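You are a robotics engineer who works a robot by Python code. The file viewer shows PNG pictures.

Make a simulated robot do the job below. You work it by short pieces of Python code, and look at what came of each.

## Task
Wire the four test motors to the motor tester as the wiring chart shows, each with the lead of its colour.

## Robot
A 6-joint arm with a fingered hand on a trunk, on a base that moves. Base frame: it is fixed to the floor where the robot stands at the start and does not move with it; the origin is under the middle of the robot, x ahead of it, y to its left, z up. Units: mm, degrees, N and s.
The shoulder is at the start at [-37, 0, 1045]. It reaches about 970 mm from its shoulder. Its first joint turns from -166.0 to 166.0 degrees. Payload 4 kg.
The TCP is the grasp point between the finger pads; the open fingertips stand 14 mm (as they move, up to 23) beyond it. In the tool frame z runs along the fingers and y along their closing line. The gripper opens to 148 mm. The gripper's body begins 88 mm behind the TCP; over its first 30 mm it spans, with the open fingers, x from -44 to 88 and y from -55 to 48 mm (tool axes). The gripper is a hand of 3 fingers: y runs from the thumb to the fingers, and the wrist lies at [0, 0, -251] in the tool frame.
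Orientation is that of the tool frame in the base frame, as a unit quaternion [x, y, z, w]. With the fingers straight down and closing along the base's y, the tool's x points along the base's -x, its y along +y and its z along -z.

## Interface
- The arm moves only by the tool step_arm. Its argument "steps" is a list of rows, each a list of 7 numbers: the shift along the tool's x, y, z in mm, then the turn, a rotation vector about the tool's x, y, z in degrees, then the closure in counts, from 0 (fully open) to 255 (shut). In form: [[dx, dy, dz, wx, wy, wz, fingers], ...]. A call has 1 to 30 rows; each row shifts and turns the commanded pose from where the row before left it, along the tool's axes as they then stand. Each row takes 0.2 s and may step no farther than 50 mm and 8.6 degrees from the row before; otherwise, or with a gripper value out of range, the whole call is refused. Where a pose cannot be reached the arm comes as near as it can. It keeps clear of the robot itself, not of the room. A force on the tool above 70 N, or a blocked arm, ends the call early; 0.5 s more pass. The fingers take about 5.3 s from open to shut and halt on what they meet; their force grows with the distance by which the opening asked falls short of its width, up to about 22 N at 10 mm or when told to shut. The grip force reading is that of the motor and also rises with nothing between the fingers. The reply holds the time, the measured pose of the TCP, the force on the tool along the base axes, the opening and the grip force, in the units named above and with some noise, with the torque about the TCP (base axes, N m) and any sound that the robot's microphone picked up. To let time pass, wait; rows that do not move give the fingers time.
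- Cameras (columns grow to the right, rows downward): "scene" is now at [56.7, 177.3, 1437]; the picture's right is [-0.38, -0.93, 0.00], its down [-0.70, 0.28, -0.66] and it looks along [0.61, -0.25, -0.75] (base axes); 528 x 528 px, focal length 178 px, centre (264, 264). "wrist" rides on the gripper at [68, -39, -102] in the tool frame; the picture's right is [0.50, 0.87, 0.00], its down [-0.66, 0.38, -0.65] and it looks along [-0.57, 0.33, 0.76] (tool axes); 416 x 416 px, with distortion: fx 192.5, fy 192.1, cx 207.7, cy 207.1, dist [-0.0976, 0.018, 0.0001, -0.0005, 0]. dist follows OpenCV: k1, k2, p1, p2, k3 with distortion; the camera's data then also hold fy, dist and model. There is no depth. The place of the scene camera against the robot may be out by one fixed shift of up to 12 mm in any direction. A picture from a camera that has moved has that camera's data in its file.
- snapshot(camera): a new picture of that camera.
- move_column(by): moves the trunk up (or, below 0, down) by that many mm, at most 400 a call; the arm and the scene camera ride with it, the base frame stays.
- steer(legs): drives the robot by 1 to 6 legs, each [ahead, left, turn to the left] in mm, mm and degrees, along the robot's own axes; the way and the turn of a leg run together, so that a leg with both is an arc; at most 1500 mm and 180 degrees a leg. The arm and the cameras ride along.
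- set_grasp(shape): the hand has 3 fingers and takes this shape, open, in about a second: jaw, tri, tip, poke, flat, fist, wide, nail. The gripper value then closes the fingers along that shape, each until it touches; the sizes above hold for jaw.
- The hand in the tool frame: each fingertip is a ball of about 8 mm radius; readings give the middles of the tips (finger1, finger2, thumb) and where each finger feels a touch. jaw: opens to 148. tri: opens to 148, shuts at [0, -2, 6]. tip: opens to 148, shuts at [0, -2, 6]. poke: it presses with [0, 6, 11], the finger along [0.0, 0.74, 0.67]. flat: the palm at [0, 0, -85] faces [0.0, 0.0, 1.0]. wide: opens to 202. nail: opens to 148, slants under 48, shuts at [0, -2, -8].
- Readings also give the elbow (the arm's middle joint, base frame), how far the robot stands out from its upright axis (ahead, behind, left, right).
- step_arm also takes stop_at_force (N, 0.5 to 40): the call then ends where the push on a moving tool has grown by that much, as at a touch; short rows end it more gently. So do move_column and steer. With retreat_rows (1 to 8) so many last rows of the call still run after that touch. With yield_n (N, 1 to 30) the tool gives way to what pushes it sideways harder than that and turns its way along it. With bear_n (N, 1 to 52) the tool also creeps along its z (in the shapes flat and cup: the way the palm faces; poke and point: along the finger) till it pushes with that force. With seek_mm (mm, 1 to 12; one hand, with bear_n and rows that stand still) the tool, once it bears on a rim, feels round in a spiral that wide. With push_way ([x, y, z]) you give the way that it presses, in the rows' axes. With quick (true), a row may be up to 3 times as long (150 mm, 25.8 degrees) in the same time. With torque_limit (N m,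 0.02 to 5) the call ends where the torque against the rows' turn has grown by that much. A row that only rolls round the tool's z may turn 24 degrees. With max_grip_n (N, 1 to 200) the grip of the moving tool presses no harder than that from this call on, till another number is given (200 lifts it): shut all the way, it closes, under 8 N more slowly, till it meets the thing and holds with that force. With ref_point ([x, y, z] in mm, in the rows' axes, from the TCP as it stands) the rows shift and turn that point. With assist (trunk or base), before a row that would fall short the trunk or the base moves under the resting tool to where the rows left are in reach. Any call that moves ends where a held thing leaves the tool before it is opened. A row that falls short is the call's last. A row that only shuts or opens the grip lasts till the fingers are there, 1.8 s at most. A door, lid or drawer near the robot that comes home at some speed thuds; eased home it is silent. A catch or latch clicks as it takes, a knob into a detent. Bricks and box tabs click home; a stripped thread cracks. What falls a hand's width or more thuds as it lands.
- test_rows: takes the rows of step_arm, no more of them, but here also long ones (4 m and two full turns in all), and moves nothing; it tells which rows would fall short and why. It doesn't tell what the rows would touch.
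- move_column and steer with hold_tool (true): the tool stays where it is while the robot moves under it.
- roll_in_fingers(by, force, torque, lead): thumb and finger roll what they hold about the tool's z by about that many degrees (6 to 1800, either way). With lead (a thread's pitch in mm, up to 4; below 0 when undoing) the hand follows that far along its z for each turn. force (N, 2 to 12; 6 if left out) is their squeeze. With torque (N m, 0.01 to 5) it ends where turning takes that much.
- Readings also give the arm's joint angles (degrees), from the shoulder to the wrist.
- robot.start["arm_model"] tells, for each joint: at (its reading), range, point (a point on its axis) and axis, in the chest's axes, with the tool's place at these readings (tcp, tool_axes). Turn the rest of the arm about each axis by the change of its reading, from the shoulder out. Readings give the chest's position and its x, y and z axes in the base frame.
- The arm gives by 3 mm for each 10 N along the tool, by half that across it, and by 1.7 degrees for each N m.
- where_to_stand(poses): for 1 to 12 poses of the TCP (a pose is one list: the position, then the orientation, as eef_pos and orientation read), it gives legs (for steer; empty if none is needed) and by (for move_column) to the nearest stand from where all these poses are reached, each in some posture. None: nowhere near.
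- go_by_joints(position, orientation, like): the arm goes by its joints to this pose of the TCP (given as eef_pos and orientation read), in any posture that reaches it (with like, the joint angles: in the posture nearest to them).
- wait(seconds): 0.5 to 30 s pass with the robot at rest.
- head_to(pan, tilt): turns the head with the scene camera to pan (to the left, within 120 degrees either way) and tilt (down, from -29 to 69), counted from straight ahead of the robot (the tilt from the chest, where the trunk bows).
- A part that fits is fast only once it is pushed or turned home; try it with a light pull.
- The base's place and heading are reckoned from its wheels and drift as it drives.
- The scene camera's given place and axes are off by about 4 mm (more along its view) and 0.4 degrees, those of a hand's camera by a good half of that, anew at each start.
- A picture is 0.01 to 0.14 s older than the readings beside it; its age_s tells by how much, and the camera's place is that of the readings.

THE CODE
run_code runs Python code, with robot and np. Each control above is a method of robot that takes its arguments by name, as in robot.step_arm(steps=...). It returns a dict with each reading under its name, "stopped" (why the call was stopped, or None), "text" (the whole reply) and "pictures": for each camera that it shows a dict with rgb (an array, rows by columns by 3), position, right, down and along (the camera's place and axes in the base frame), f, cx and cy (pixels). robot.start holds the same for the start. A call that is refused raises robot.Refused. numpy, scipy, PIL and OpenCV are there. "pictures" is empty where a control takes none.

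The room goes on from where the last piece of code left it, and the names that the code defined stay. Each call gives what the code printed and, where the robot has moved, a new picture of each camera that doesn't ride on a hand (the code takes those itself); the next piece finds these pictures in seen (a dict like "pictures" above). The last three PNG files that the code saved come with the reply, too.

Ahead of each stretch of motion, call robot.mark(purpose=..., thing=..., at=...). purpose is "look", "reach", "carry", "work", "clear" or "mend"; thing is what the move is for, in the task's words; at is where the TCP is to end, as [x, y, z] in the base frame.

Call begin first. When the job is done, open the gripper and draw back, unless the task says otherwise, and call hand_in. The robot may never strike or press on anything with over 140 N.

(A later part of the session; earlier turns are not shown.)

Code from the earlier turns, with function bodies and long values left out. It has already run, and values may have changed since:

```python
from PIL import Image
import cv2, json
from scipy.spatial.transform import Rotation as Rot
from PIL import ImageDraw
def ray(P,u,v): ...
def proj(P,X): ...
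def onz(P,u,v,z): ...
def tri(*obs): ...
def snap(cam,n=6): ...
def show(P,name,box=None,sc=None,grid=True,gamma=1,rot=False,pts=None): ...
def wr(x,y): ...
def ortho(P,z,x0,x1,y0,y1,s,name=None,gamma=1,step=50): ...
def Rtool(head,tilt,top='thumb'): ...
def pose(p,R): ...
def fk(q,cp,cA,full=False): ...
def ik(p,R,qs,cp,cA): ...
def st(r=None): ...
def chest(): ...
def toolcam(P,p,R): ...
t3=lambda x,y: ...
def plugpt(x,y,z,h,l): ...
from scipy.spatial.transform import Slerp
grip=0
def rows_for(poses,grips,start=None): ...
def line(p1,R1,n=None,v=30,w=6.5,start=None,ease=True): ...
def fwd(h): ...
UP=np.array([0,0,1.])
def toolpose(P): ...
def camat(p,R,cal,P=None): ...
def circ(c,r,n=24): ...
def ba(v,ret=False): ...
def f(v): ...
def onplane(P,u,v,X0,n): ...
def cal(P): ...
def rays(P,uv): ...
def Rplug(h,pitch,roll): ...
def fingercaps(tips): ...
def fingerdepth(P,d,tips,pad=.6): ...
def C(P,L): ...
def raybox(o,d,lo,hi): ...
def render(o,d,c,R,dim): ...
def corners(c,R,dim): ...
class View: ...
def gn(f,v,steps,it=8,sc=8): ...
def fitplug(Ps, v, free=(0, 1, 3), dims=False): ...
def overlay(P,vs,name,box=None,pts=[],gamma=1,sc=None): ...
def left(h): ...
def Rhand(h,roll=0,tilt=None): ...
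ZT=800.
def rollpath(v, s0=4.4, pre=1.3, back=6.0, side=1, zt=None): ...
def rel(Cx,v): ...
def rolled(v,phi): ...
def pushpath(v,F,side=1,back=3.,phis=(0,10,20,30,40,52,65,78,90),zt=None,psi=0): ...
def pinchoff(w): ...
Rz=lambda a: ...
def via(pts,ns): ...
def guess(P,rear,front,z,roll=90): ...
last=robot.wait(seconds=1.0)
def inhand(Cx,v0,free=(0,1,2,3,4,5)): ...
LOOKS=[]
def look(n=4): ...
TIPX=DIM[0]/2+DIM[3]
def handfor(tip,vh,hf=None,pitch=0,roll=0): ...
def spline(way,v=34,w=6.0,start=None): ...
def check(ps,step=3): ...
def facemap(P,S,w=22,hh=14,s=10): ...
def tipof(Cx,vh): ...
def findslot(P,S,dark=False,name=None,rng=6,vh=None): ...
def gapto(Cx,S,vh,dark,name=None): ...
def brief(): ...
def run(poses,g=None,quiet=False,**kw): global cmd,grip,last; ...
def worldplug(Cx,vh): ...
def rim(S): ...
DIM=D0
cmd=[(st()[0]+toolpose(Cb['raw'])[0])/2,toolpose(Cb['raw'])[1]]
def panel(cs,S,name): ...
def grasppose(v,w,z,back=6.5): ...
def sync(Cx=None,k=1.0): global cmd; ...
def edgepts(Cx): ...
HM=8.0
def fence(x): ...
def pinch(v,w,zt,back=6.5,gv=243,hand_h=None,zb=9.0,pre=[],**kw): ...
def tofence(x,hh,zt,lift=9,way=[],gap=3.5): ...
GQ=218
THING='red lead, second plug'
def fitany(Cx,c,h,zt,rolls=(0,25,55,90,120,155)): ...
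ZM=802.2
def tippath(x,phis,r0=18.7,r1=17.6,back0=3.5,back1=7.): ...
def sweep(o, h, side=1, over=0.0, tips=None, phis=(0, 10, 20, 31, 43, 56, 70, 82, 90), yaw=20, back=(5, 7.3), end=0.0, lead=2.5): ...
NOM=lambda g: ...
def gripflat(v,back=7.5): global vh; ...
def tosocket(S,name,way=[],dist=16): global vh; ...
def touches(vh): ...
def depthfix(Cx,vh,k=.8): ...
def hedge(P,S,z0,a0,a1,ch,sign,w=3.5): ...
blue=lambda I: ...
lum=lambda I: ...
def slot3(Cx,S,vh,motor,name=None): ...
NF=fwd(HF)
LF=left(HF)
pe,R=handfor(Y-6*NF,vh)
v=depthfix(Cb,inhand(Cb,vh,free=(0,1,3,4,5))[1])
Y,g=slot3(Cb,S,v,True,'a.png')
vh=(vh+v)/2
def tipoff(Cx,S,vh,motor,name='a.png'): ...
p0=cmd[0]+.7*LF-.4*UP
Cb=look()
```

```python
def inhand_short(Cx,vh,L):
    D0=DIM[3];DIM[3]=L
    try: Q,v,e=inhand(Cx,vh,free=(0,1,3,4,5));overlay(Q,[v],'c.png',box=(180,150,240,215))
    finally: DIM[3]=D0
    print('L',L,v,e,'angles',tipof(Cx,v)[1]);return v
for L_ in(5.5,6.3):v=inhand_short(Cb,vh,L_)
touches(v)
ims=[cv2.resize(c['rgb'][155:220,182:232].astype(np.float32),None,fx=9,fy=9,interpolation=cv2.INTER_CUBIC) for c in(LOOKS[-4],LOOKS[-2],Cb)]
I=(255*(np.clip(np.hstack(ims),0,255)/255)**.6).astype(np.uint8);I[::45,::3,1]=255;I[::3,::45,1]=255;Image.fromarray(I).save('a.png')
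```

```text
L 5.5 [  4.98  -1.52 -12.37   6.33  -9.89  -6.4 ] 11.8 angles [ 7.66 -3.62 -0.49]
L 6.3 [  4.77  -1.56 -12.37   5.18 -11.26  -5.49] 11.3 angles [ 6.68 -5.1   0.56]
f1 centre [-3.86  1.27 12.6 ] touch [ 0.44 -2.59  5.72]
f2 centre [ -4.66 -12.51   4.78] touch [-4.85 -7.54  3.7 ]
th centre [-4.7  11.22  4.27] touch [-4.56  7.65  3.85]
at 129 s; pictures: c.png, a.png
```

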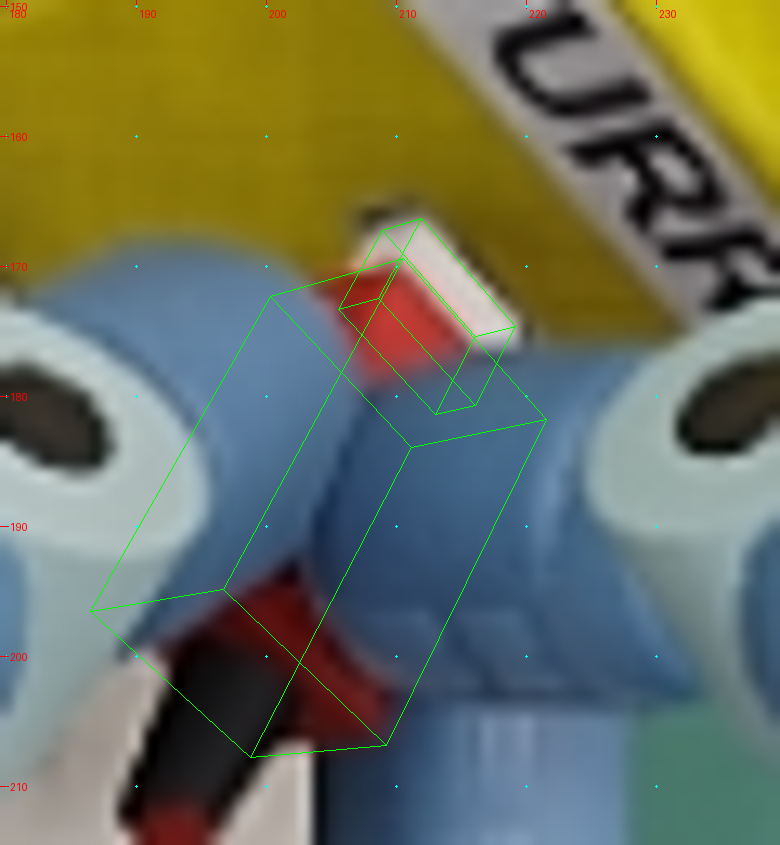

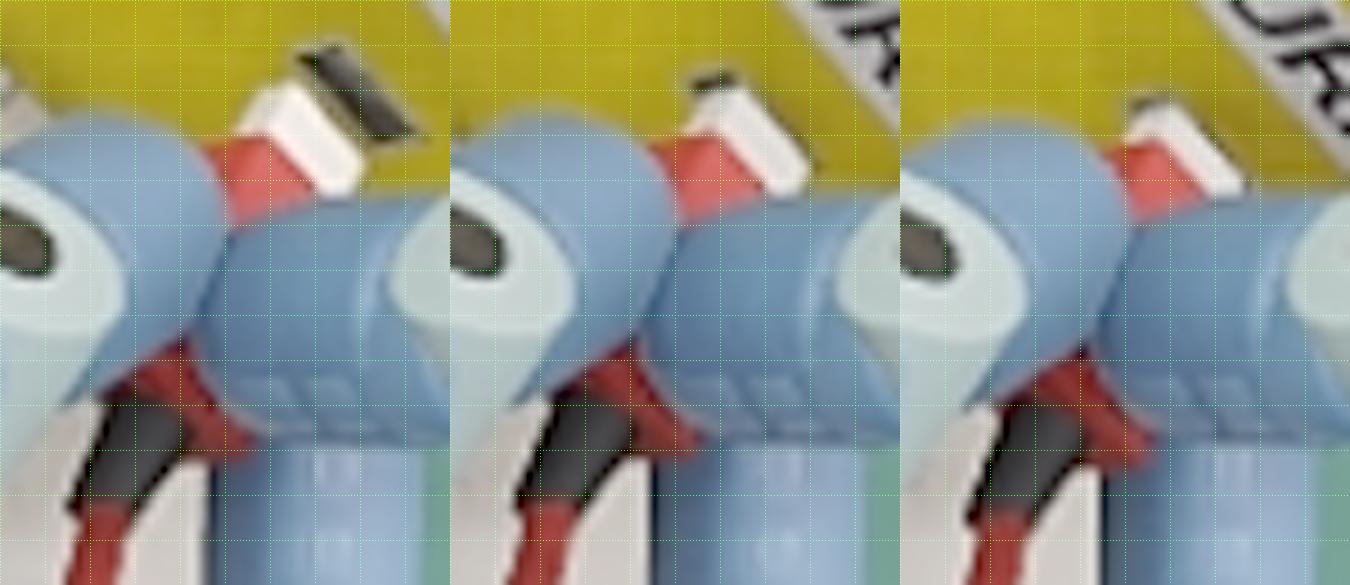

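```python
def square(v,extra=0.5):
    p,Rc=cmd;RH=Rc@Rhand(0).T;t=p+RH@(v[:3]+Rplug(*v[3:6])@[TIPX,0,0]);return handfor(t,v,pitch=extra)
vh=np.array([4.9,-1.5,-12.4,5.7,-10.6,-5.9])
p0,R=square(vh,1.0);print(p0-cmd[0])
run(line(p0,R,n=3)+[(p0+k*NF,R) for k in(1.5,3,4.5,6,7.5,9,10.5,12)],stop_at_force=13)
Cb=look();print((tipof(Cb,vh)[0]-Y)@NF);panel([LOOKS[-2],Cb],Y,'a.png');show(Cb,'b.png',box=(180,145,245,210))
```

```text
[-0.99 -0.75 -2.28]
t 131.9 F fwd -3.0 left 1.0 up 1.2 grip 21.9 [[2.6, 0.6, 2.0], [-9.1, 10.7, 5.6], [0.4, -12.1, 5.0]] [[-2.0, 3.2, 9.7], [-8.5, 5.9, 5.8], [-2.1, -8.4, 6.0]]
   >> stopped in row 10: the force on the tool changed by as much as was asked; the commanded pose now lies on the row's line, as far along as the tool got
  at [720.9 -18.  853.1] off plan [-8.59 -1.38 -1.02] [-0.03  0.26  0.35] q [ -9.  30.   0. 123.   3. -43.  65.]
3.6470399496809276
at 132 s; pictures: scene, a.png, b.png
```

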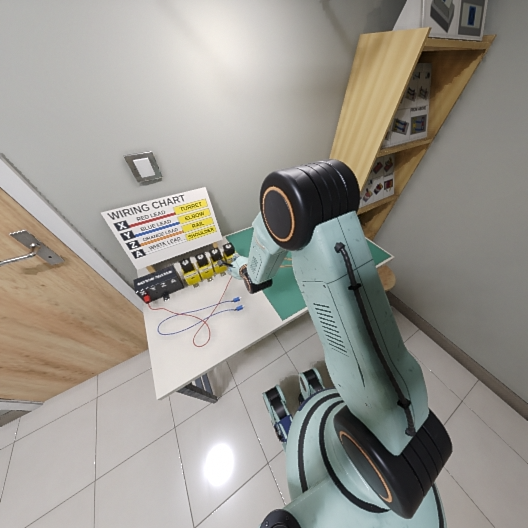

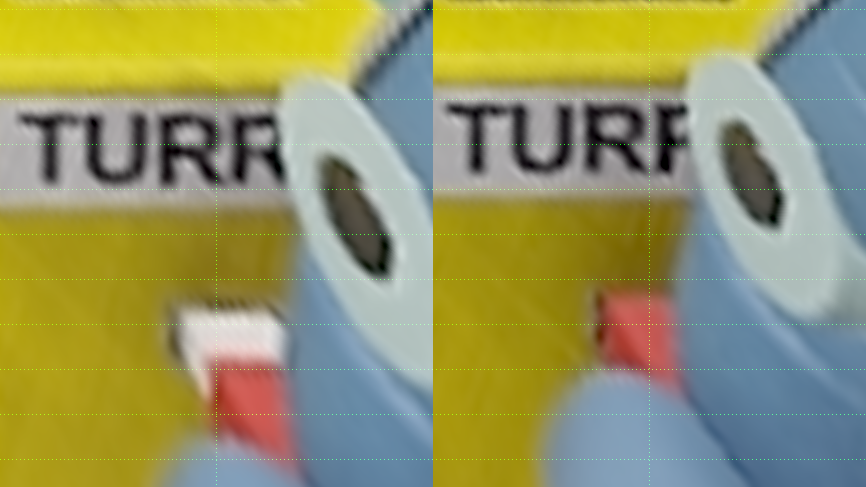

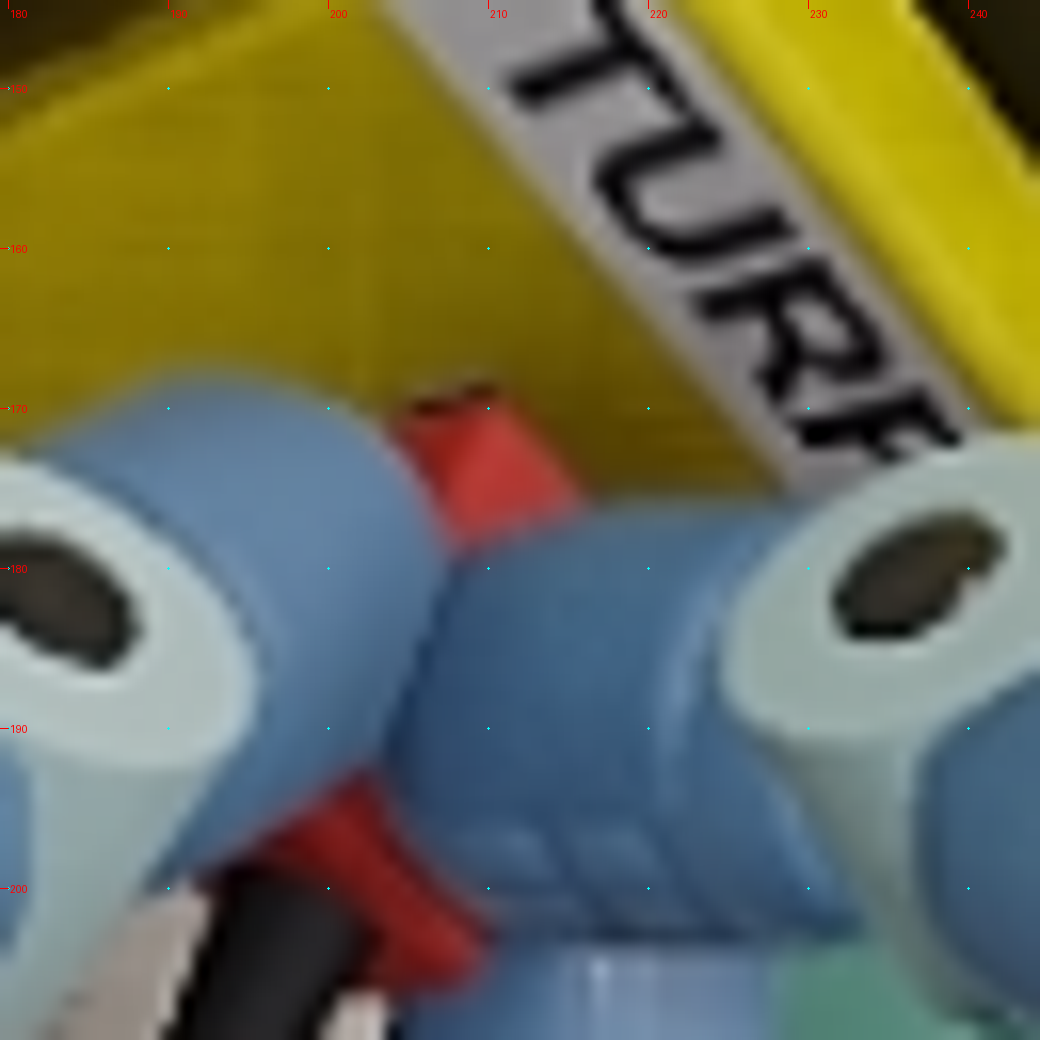

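```python
p0=cmd[0]+.4*UP+.3*LF
run([(p0+k*NF,R) for k in(2,4,5.5,7,8.5,10)],stop_at_force=20)
Cb=look();print((tipof(Cb,vh)[0]-Y)@NF);panel([LOOKS[-2],Cb],Y,'a.png');show(Cb,'b.png',box=(180,145,245,210))
```

```text
t 133.6 F fwd -16.0 left 2.2 up 3.8 grip 21.7 [[2.6, 0.6, 2.0], [-9.1, 10.7, 5.6], [0.4, -12.1, 5.0]] [[-2.2, 3.0, 10.7], [-8.2, 5.5, 5.6], [-2.1, -7.6, 6.0]]
   >> heard: snap
  at [724.  -16.8 853.1] off plan [-6.75 -0.54 -0.4 ] [-0.21  0.55  0.33] q [ -9.  31.   0. 122.   3. -42.  65.]
8.15779474896258
at 134 s; pictures: scene, a.png, b.png
```

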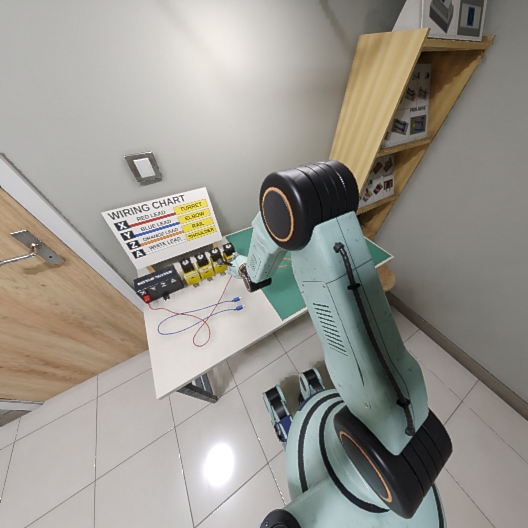

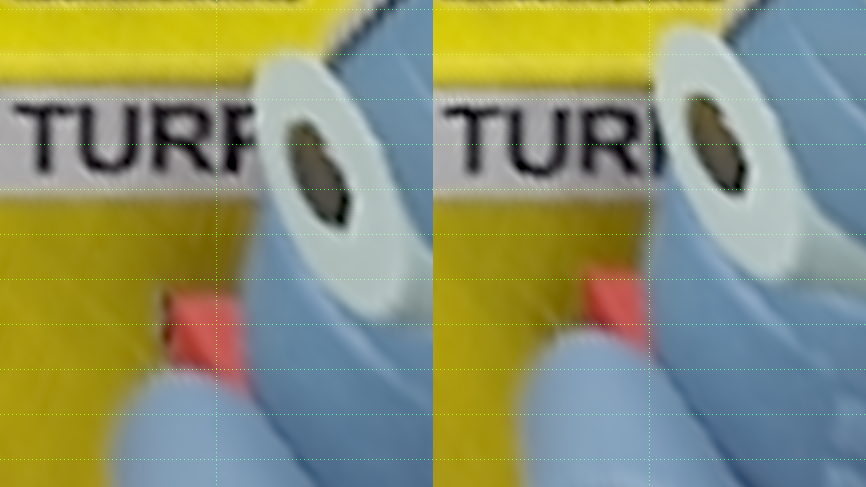

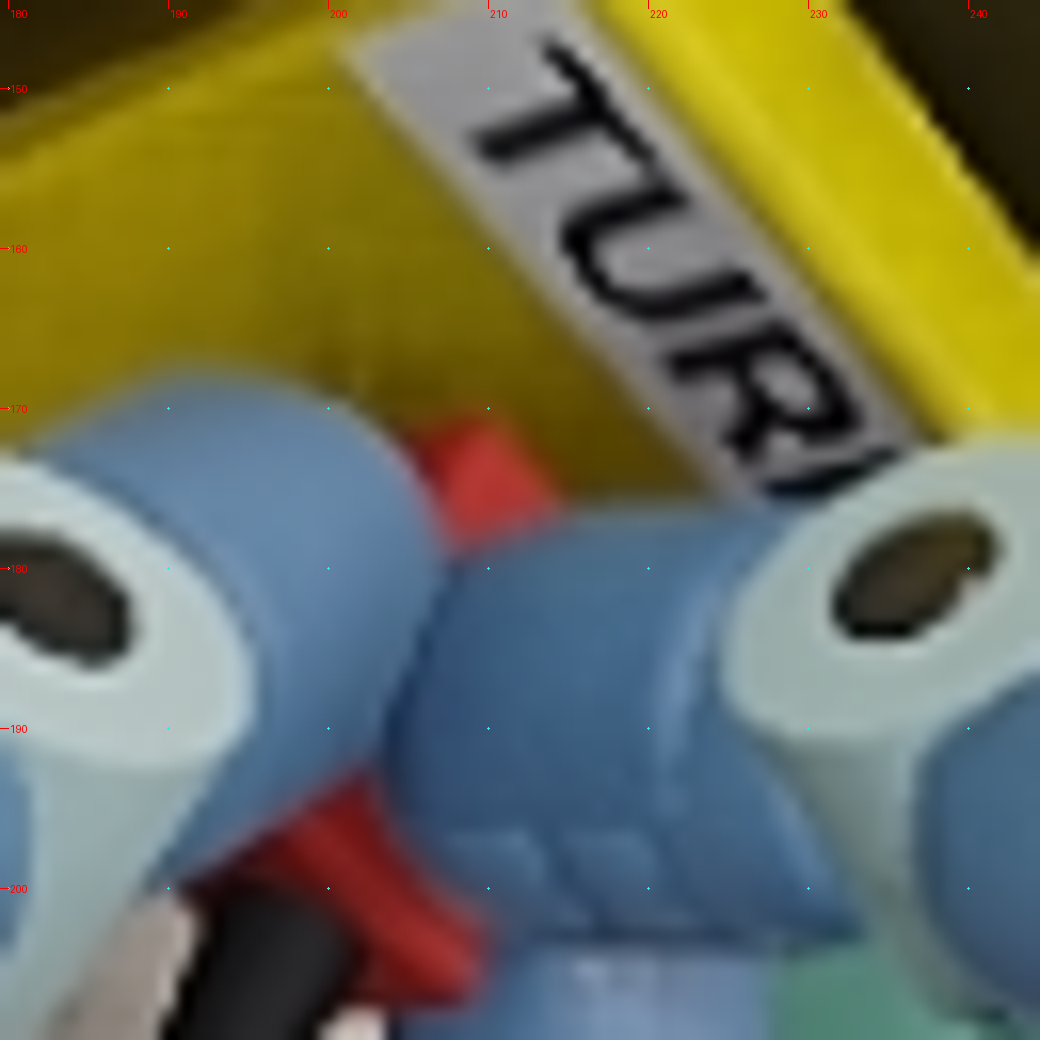

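```python
def pullcheck(S,name='a.png'):
    F=np.array(last['force']);p0,R=cmd[0].copy(),cmd[1];d=-(-F@NF+3.0)/1.85*NF+F[2]/3*UP+(F@LF)/3*LF
    run([(p0+.45*d,R),(p0+.85*d,R)]+[(p0+d,R)]*3)
    Cx=look();panel([LOOKS[-2],Cx],S,name);return np.array(last['mean force'])@NF
def release():
    p0,R=cmd[0].copy(),cmd[1];robot.mark(purpose='clear',thing=THING,at=(p0-12*NF+18*UP).tolist())
    run([(p0,R)],216);run([(p0-2.5*NF+4*UP,R),(p0-9*NF+16*UP,R)],208,quiet=True)
f=pullcheck(Y);print(f)
```

```text
t 135.1 F fwd 2.3 left 0.5 up -2.8 grip 21.9 [[3.1, 1.2, 3.7], [-9.1, 10.7, 5.6], [0.4, -12.4, 6.1]] [[-2.1, 2.5, 9.9], [-8.4, 6.6, 6.3], [-2.9, -8.1, 6.1]]
  at [722.2 -17.2 854.8] off plan [ 1.69 -0.16  0.03] [0.05 0.16 0.27] q [ -9.  30.   0. 123.   3. -42.  65.]
2.3136757745439005
at 135 s; pictures: scene, a.png
```

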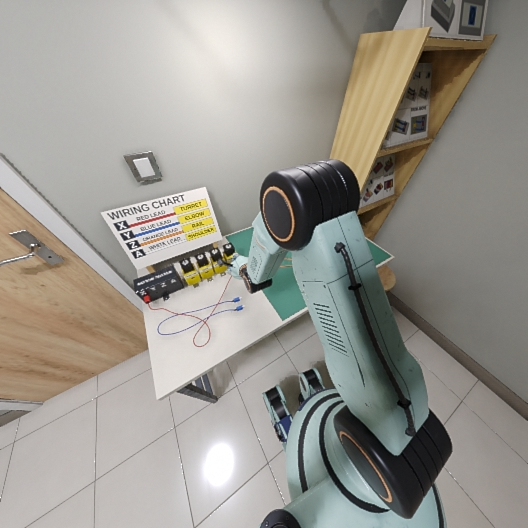

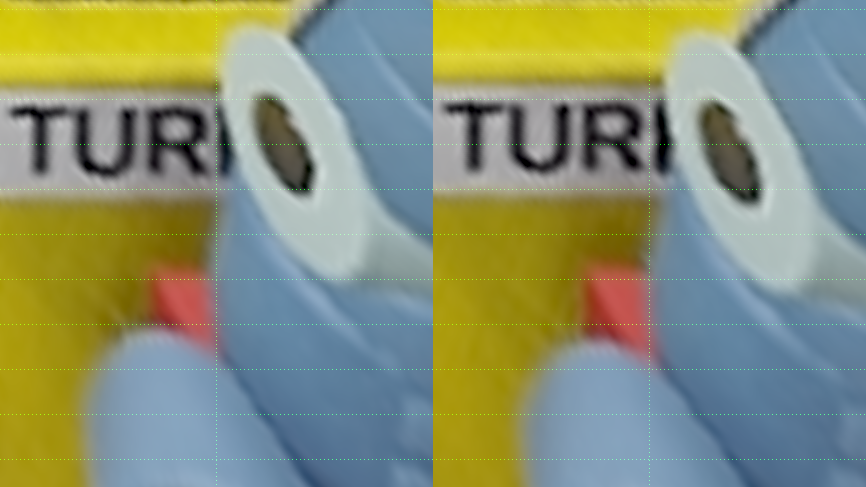

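```python
release()
THING='blue lead, first plug'
b1=np.array([569,25.4,806.6,-89.5,0,90]);g,Rg=grasppose(b1,11.2,ZT+9,back=5)
def hover(g,h,k=1.): return g+k*(24*UP+11*left(h)-9*fwd(h))
robot.mark(purpose='reach',thing=THING,at=g.tolist())
ps=spline([(cmd[0]-35*NF+22*UP,Rhand(-8,0,54)),(np.array([610,25,885.]),Rhand(-60)),(hover(g,-89.5),Rg)])
if check(ps):run(ps,208)
Cb=look();sync();b1,e=fitplug([Cb],b1);print(b1,e);overlay(Cb,[b1],'a.png',box=(0,0,416,416),sc=3)
```

```text
t 136.8 F fwd 0.1 left 0.2 up -0.2 grip 0.1 [[14.8, 8.5, 5.1], [-17.2, 9.5, 6.2], [-0.3, -20.0, 5.7]] [[21.6, 8.6, 11.1], None, None]
  at [721.7 -17.2 854.7] off plan [ 1.19 -0.16 -0.07] [-0.06  0.28  0.18] q [ -9.  31.   0. 122.   3. -42.  65.]
n 19 min [-37.  21.  86.   9. -80.  20.   0.] max [-11.  44. 128. 136. -37.  62.   0.] maxstep [ 3.  3.  4. 15.  3. 11.  0.]
t 141.9 F fwd -0.9 left -0.3 up -0.2 grip 0.0 [[19.2, 10.7, 6.1], [-19.2, 11.2, 6.1], [-0.2, -20.7, 6.1]] None
  at [580.4  39.  844.2] off plan [0.52 0.3  1.35] [ 0.2  -0.06 -0.16] q [-36.  44.   0.  86. 136. -80.  29.]
sync [0.84 0.12 0.81] [ 0.22 -0.11 -0.1 ]
[570.12  26.43 806.6  -87.7    0.    90.  ] 11.5
at 142 s; pictures: scene, a.png
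```

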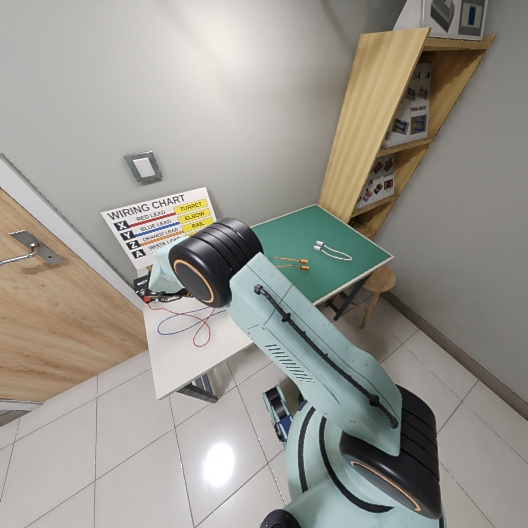

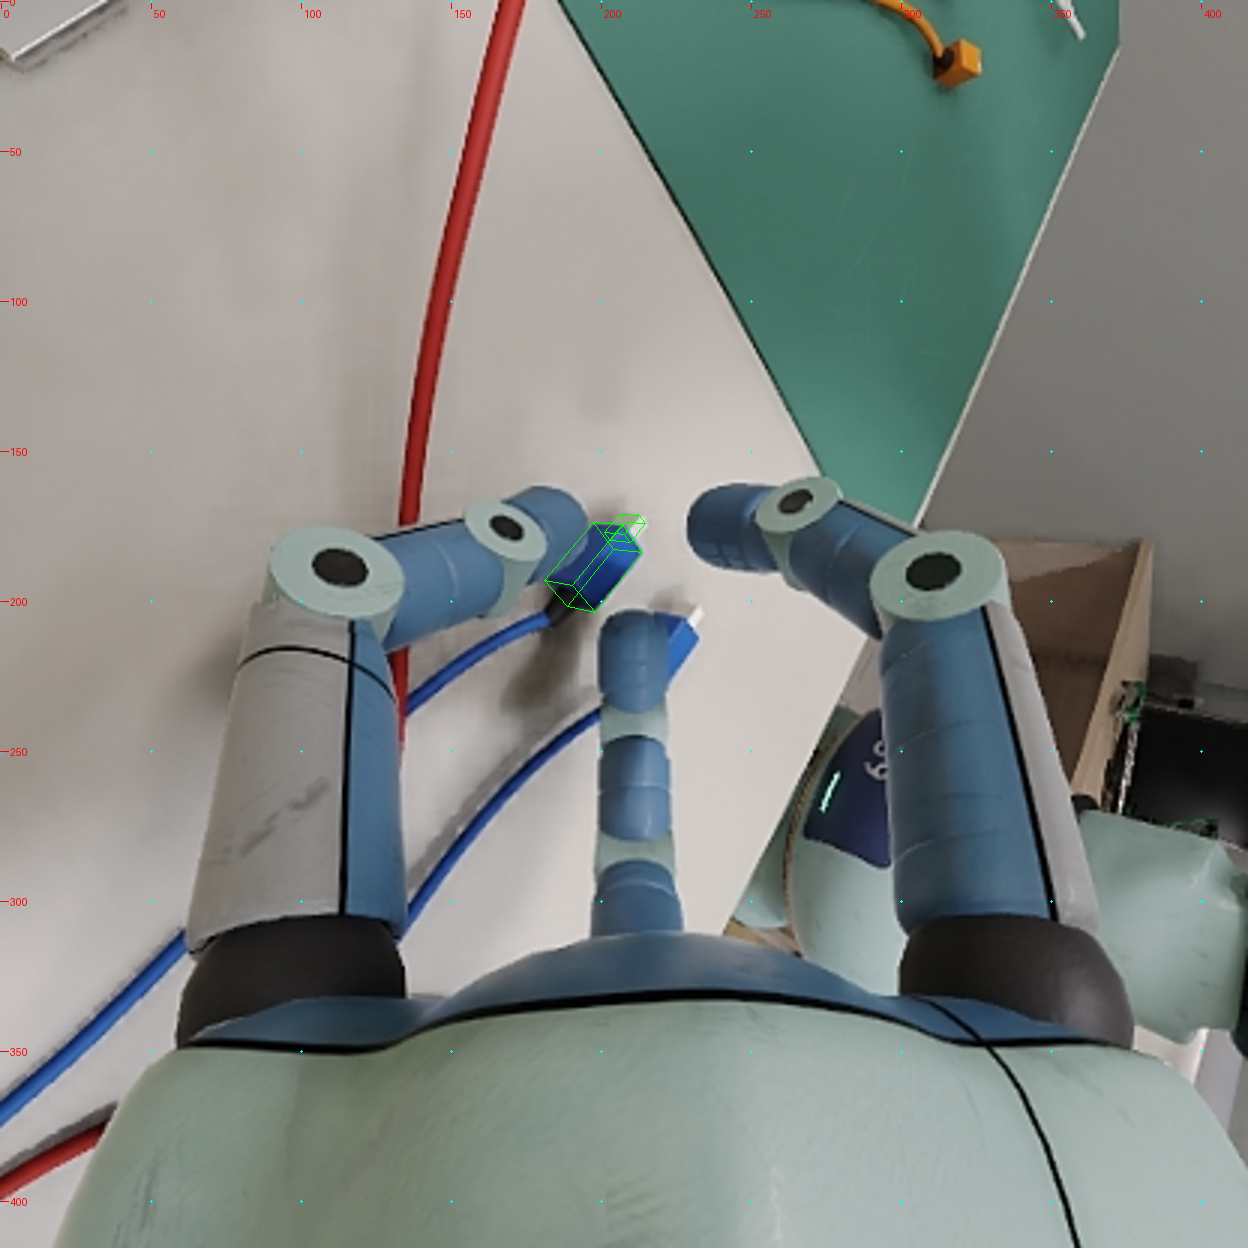

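```python
import inspect
Cb=look(); sync(); b1,e=fitplug([Cb],b1); print(b1,e); overlay(Cb,[b1],'a.png'); show(Cb,'b.png'); show(snap('scene',2),'c.png')
```

```text
sync [0. 0. 0.] [ 0.22 -0.11 -0.1 ]
[570.11  26.43 806.6  -87.69   0.    90.  ] 11.6
at 142 s; pictures: a.png, b.png, c.png
```

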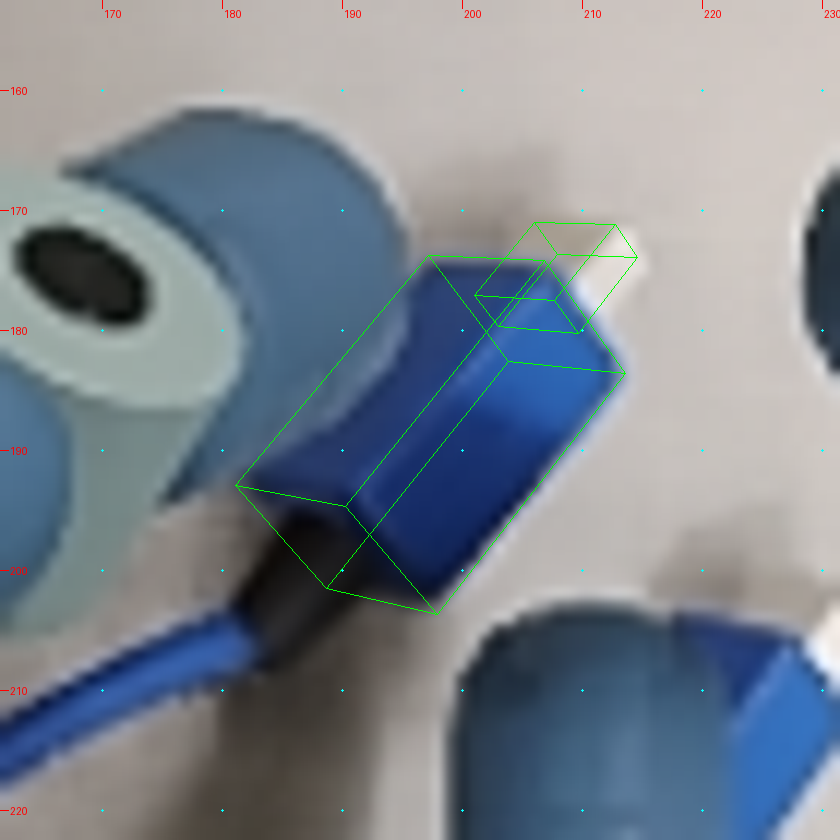

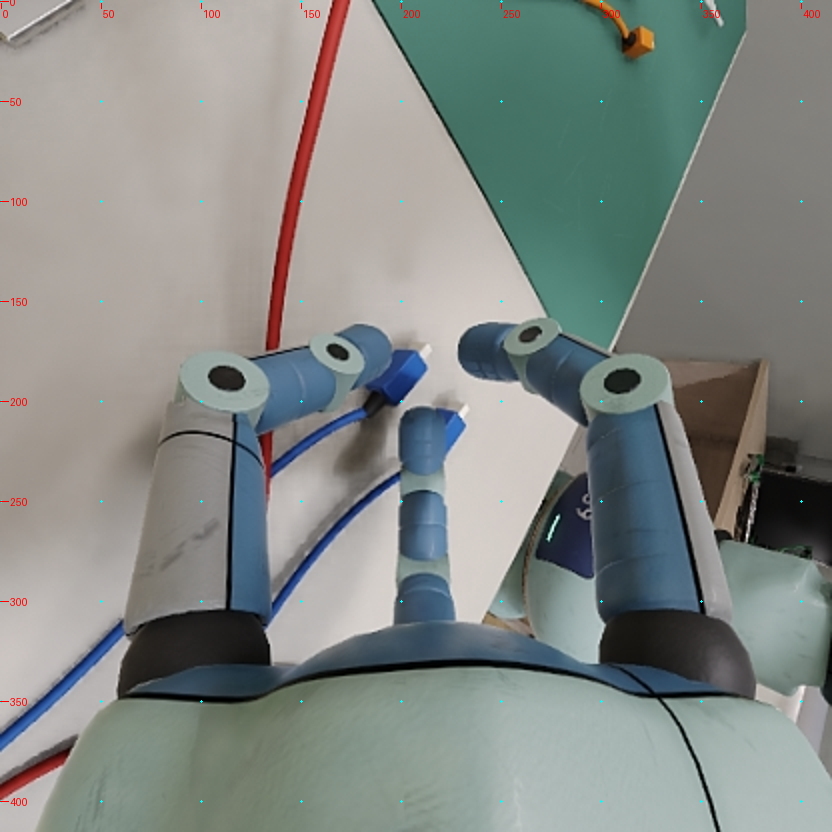

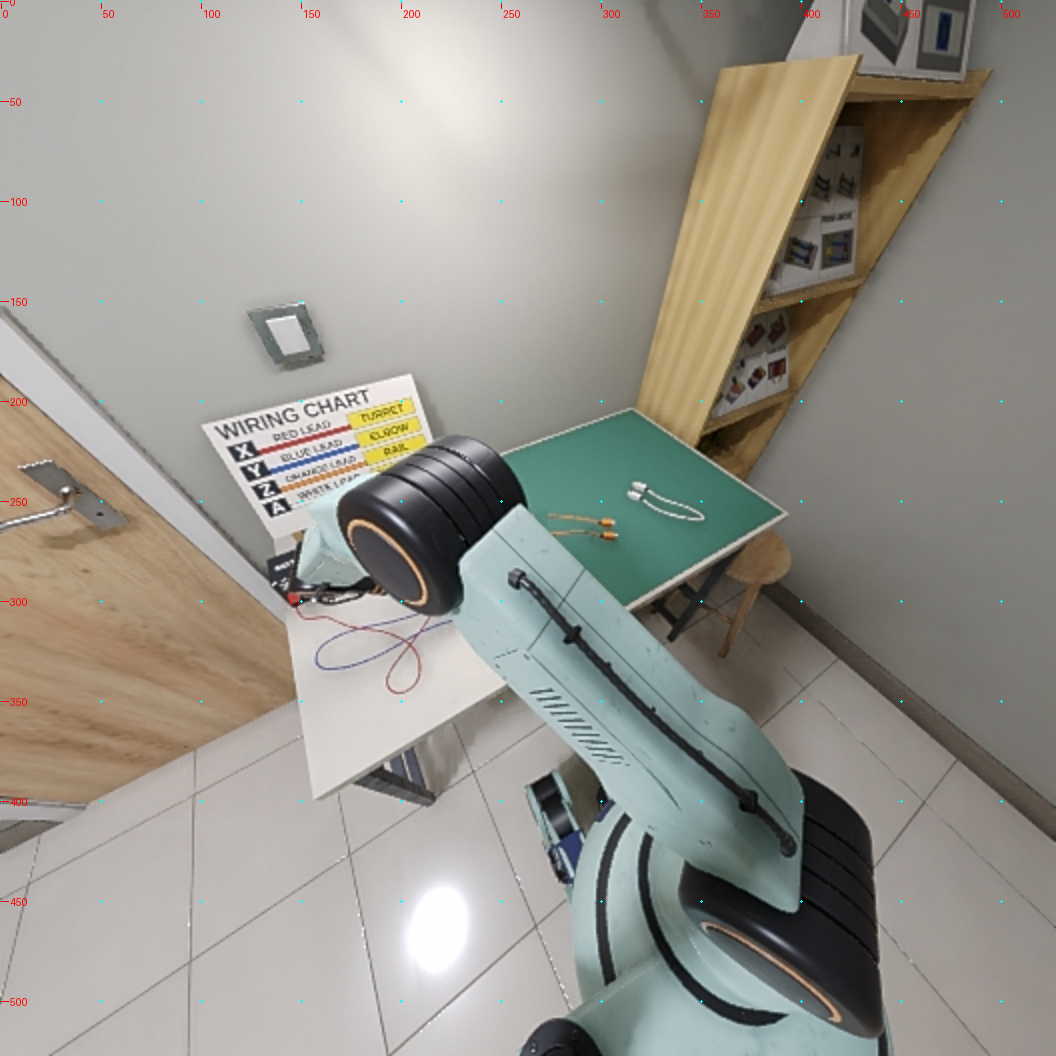

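```python
ortho(Cb,802,470,740,-180,120,3,'a.png')
im=Cb['rgb'].astype(float)
for vv in (5,30,60,90,120,150,170,230,245):
    r=im[vv,110:190];red=np.clip((r[:,0]-r[:,1]-15)/ (np.max(r[:,0]-r[:,1])-15),0,1);w=red.sum();u=110+(red*np.arange(80)).sum()/w
    X=onz(Cb,u,vv,802);d=(X-Cb['position'])@Cb['along'];print(vv,round(u,1),round(w,1),X,round(w*d/192.5,2))
print(Cb['position'],GQ)
```

```text
5 169.1 8.2 [688.98 -45.42 802.  ] 5.41
30 162.8 8.1 [677.22 -28.41 802.  ] 5.35
60 155.8 7.6 [663.45  -9.08 802.  ] 5.03
90 148.6 7.1 [650.37   9.75 802.  ] 4.75
120 142.6 6.6 [637.43  27.34 802.  ] 4.48
150 138.2 6.1 [624.23  43.93 802.  ] 4.2
170 136.1 5.9 [615.14  54.64 802.  ] 4.06
230 133.3 3.6 [585.5   86.55 802.  ] 2.58
245 133.6 2.4 [577.13  94.63 802.  ] 1.79
[647.85  90.54 938.51] 218
at 142 s; pictures: a.png
```

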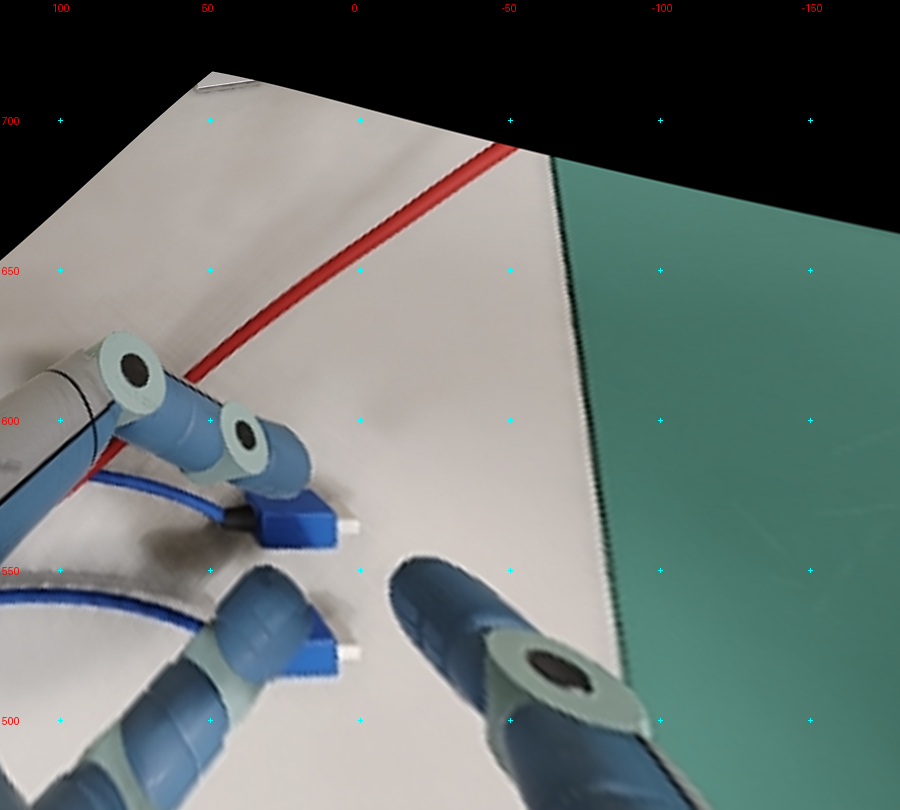

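```python
b1[3]=-89.;b1[0]=569.9;h=-89
g,R=grasppose(b1,11.2,ZT+9,back=5);robot.mark(purpose='reach',thing=THING,at=g.tolist())
pinch(b1,11.2,ZT,back=5,max_grip_n=8)
tp=last['touch']
if tp and tp[1] and tp[2]:
    h=8;tofence(612,8,ZT)
    Cb=look();v=fitany(Cb,fence(617)+9*left(HM),HM,ZT,(90,));overlay(Cb,[v],'a.png');show(Cb,'b.png');rel(Cb,v);print('gap',(v[:3]-fence(v[0]))@left(HM)-5.6)
else:
    Cb=look();show(Cb,'b.png')
```

```text
t 144.9 F fwd -0.3 left -0.0 up 0.6 grip 6.2 [[7.9, 4.0, 3.4], [-9.9, 8.9, 4.1], [0.2, -14.6, 4.7]] [[3.2, 7.5, 10.9], [-8.5, 3.1, 4.6], [-3.8, -8.0, 6.0]]
  at [568.6  30.4 818.6] off plan [-1.23 -0.23 -0.25] [ 0.18 -0.08 -0.09] q [-35.  45.   0.  89. 135. -77.  32.]
n 20 min [-37.  24.  90.  -5. -76.  30.   0.] max [ -3.  44. 139. 134. -42.  60.   0.] maxstep [ 4.  2.  4. 11.  3.  3.  0.]
t 150.5 F fwd 0.5 left -0.0 up 1.1 grip 0.0 [[9.2, 5.8, 2.0], [-11.9, 8.8, 5.0], [-0.5, -15.2, 4.3]] [None, None, [-4.9, -15.6, 11.4]]
  at [609.7 -68.1 819.1] off plan [-1.34 -0.68 -0.05] [ 0.12 -0.28  0.14] q [ -3.  26.   0. 139.  -6. -43.  60.]
[(90, 8.3)]
[614.79 -67.3  806.78   1.22   0.    90.2 ] 8.3
f1 fwd 3.6 left 1.6 up 24.5
f2 fwd -3.7 left -12.5 up 10.0
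th fwd -8.8 left 13.5 up 8.8
gap 4.053155984960815
at 151 s; pictures: scene, a.png, b.png
```

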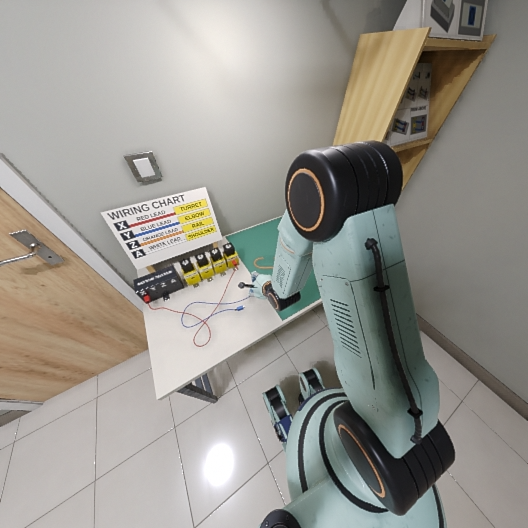

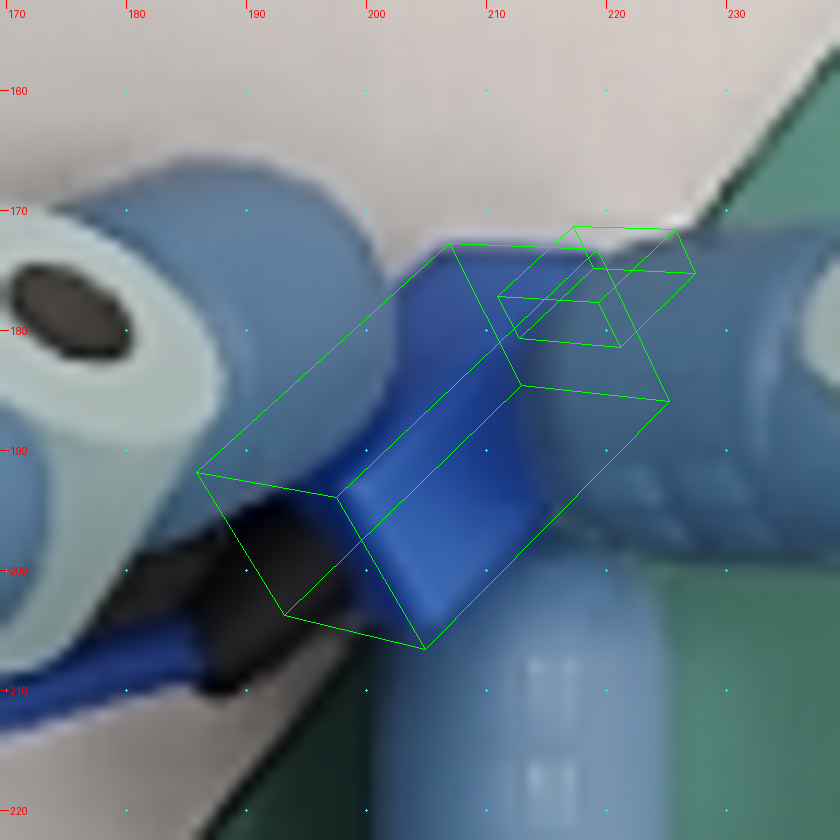

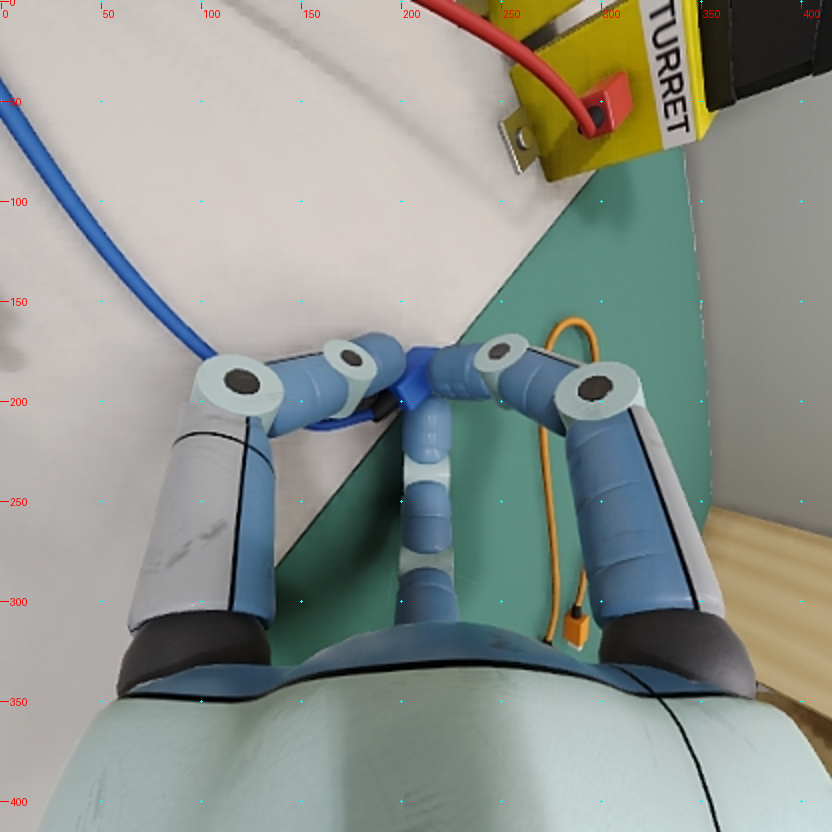

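```python
def tipflat(xp,g0=206):
    ps,n=sweep(fence(xp)+ZM*UP,HM,over=2.2,lead=5,phis=(0,20,31,43,56,70,82,90),end=1,tips=NOM(218))
    p0,R=cmd[0].copy(),cmd[1]
    robot.mark(purpose='work',thing=THING+' (tip it flat)',at=ps[-1][0].tolist())
    Rm=Slerp([0,1],Rot.from_matrix([R,ps[0][1]]))([.05,.9]).as_matrix()
    ap=spline([(p0+15*UP+1*left(HM),Rm[0]),(ps[0][0]+13*UP+1*left(HM),Rm[1]),(ps[0][0]+1*left(HM),ps[0][1])],v=14,w=6)
    assert check(ap+ps[1:])
    if grip!=g0: run([(p0,R)],g0,max_grip_n=200,quiet=True)
    gs=[g0]*3+[218]*(len(ap)-3)
    run(ap,gs,max_grip_n=200)
    run(ps[1:],218)
    Cx=look();v=fitany(Cx,fence(xp)-7*left(HM),HM,ZM,(180,155,120));overlay(Cx,[v],'a.png');show(Cx,'b.png');rel(Cx,v);return Cx,v
xp=(fence(v[0])+((v[:3]-fence(v[0]))@fwd(HM))*fwd(HM))[0];print(xp)
Cb,v=tipflat(xp)
```

```text
616.134193117228
n 20 min [-20.  22. 135.  -9. -50.  32.   0.] max [ -0.  28. 139.  44. -40.  61.   0.] maxstep [ 5.  2.  2. 13.  3. 10.  0.]
t 153.3 F fwd -0.9 left 1.1 up 10.3 grip 0.1 [[15.8, 9.5, 5.6], [-6.0, 9.8, 2.2], [-0.6, -18.6, 6.0]] [None, [-14.5, 8.9, 4.2], None]
  at [612.4 -37.2 824.1] off plan [-0.46 -0.28  1.89] [-0.15 -0.11 -0.29] q [-19.  26.   0. 135.  38. -42.  49.]
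t 156.3 F fwd -0.6 left -0.6 up -0.4 grip 0.1 [[15.8, 9.5, 5.6], [-15.9, 9.3, 5.9], [-0.6, -18.6, 6.0]] None
  at [609.3 -85.1 821.9] off plan [-2.36 -1.14  0.09] [-0.08 -0.02 -0.21] q [ -0.  25.   0. 139.  -8. -42.  61.]
[(173, 8.1), (131, 17.6), (154, 18.4)]
[609.09 -83.55 808.56  -2.79   0.   170.6 ] 7.9
f1 fwd 17.2 left 3.6 up 30.7
f2 fwd 2.1 left -15.2 up 10.1
th fwd -4.1 left 16.0 up 9.4
at 157 s; pictures: scene, a.png, b.png
```

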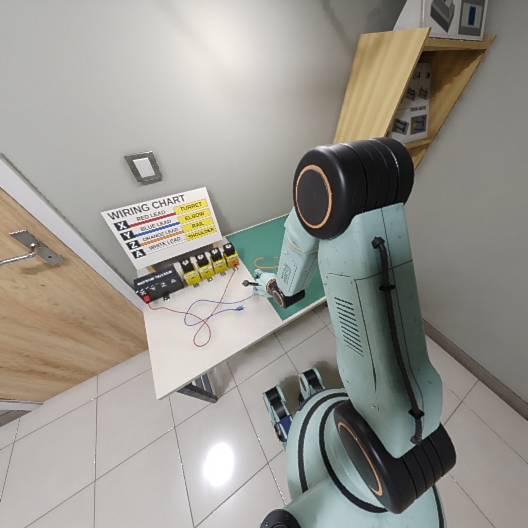

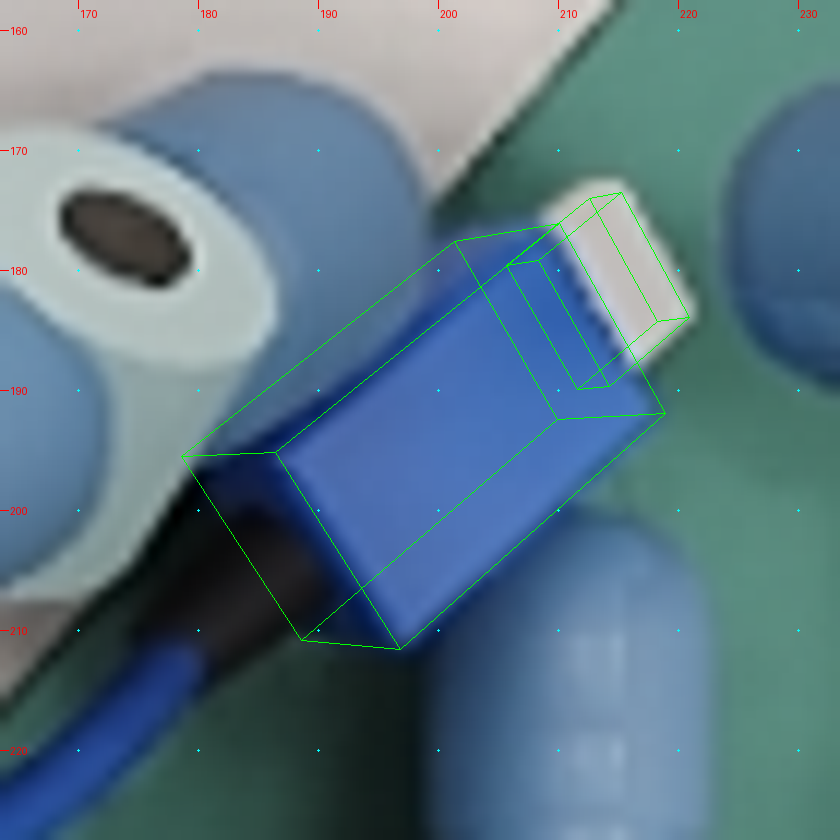

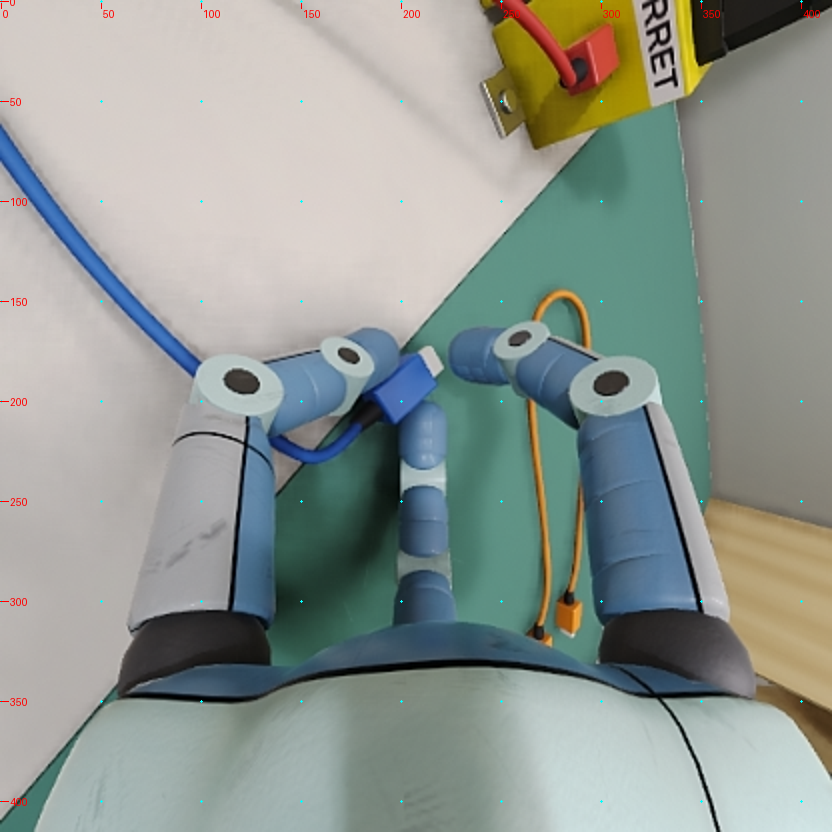

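```python
def gripflat(v,back=7.5,gv=252,dz=-.5):
    global vh
    Cx=LOOKS[-1];p,Rr=toolpose(Cx['raw']);T=np.array(Cx['tips']);m=p+Rr@(T[1]+T[2])/2
    d=v[:3]-back*fwd(v[3])-m;d[2]=0;R=cmd[1];g=cmd[0]+d
    robot.mark(purpose='reach',thing=THING,at=g.tolist())
    pre=[(cmd[0]+.8*d,R)] if np.linalg.norm(d)>3 else []
    run(pre+[(g,R)]+[(g+dz*UP,R)]*4,[grip]*len(pre)+[gv]*5,max_grip_n=200)
    Cx=look();w,e=fitplug([Cx],np.r_[v[:2],ZM+5.6,v[3],0,0],free=(0,1,3,5));print(w,e);rel(Cx,w)
    p,Rr=toolpose(Cx['raw']);A=Rhand(0)@Rr.T;vh=np.r_[A@(w[:3]-p),Rot.from_matrix(A@Rplug(*w[3:6])).as_euler('ZYX',degrees=True)*[1,-1,1]];print('vh',vh,'free pitch',inhand(Cx,vh,free=(0,1,3,4,5))[1:])
    overlay(Cx,[w],'a.png');return Cx
Cb=gripflat(v)
```

```text
t 158.2 F fwd 0.8 left -0.1 up 1.8 grip 7.1 [[4.7, 3.5, 5.4], [-13.6, 8.8, 5.3], [-0.5, -15.2, 4.8]] [[1.9, -0.8, 12.4], [-10.5, 4.4, 6.1], [-3.1, -10.2, 4.4]]
  at [605.8 -85.1 820.7] off plan [ 0.67 -1.09 -0.61] [-0.13 -0.01 -0.12] q [ -0.  25.   0. 140.  -8. -43.  61.]
[603.94 -85.27 807.8    1.94   0.     6.8 ] 7.4
f1 fwd 8.4 left 0.4 up 19.2
f2 fwd 0.9 left -14.2 up 9.5
th fwd -2.7 left 12.9 up 9.3
vh [ -0.46  -0.17 -10.72  -5.89  -0.08   6.99] free pitch (array([  0.38,  -0.92, -10.72,  -5.19,   5.15,   7.86]), 6.9)
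at 158 s; pictures: scene, a.png
```

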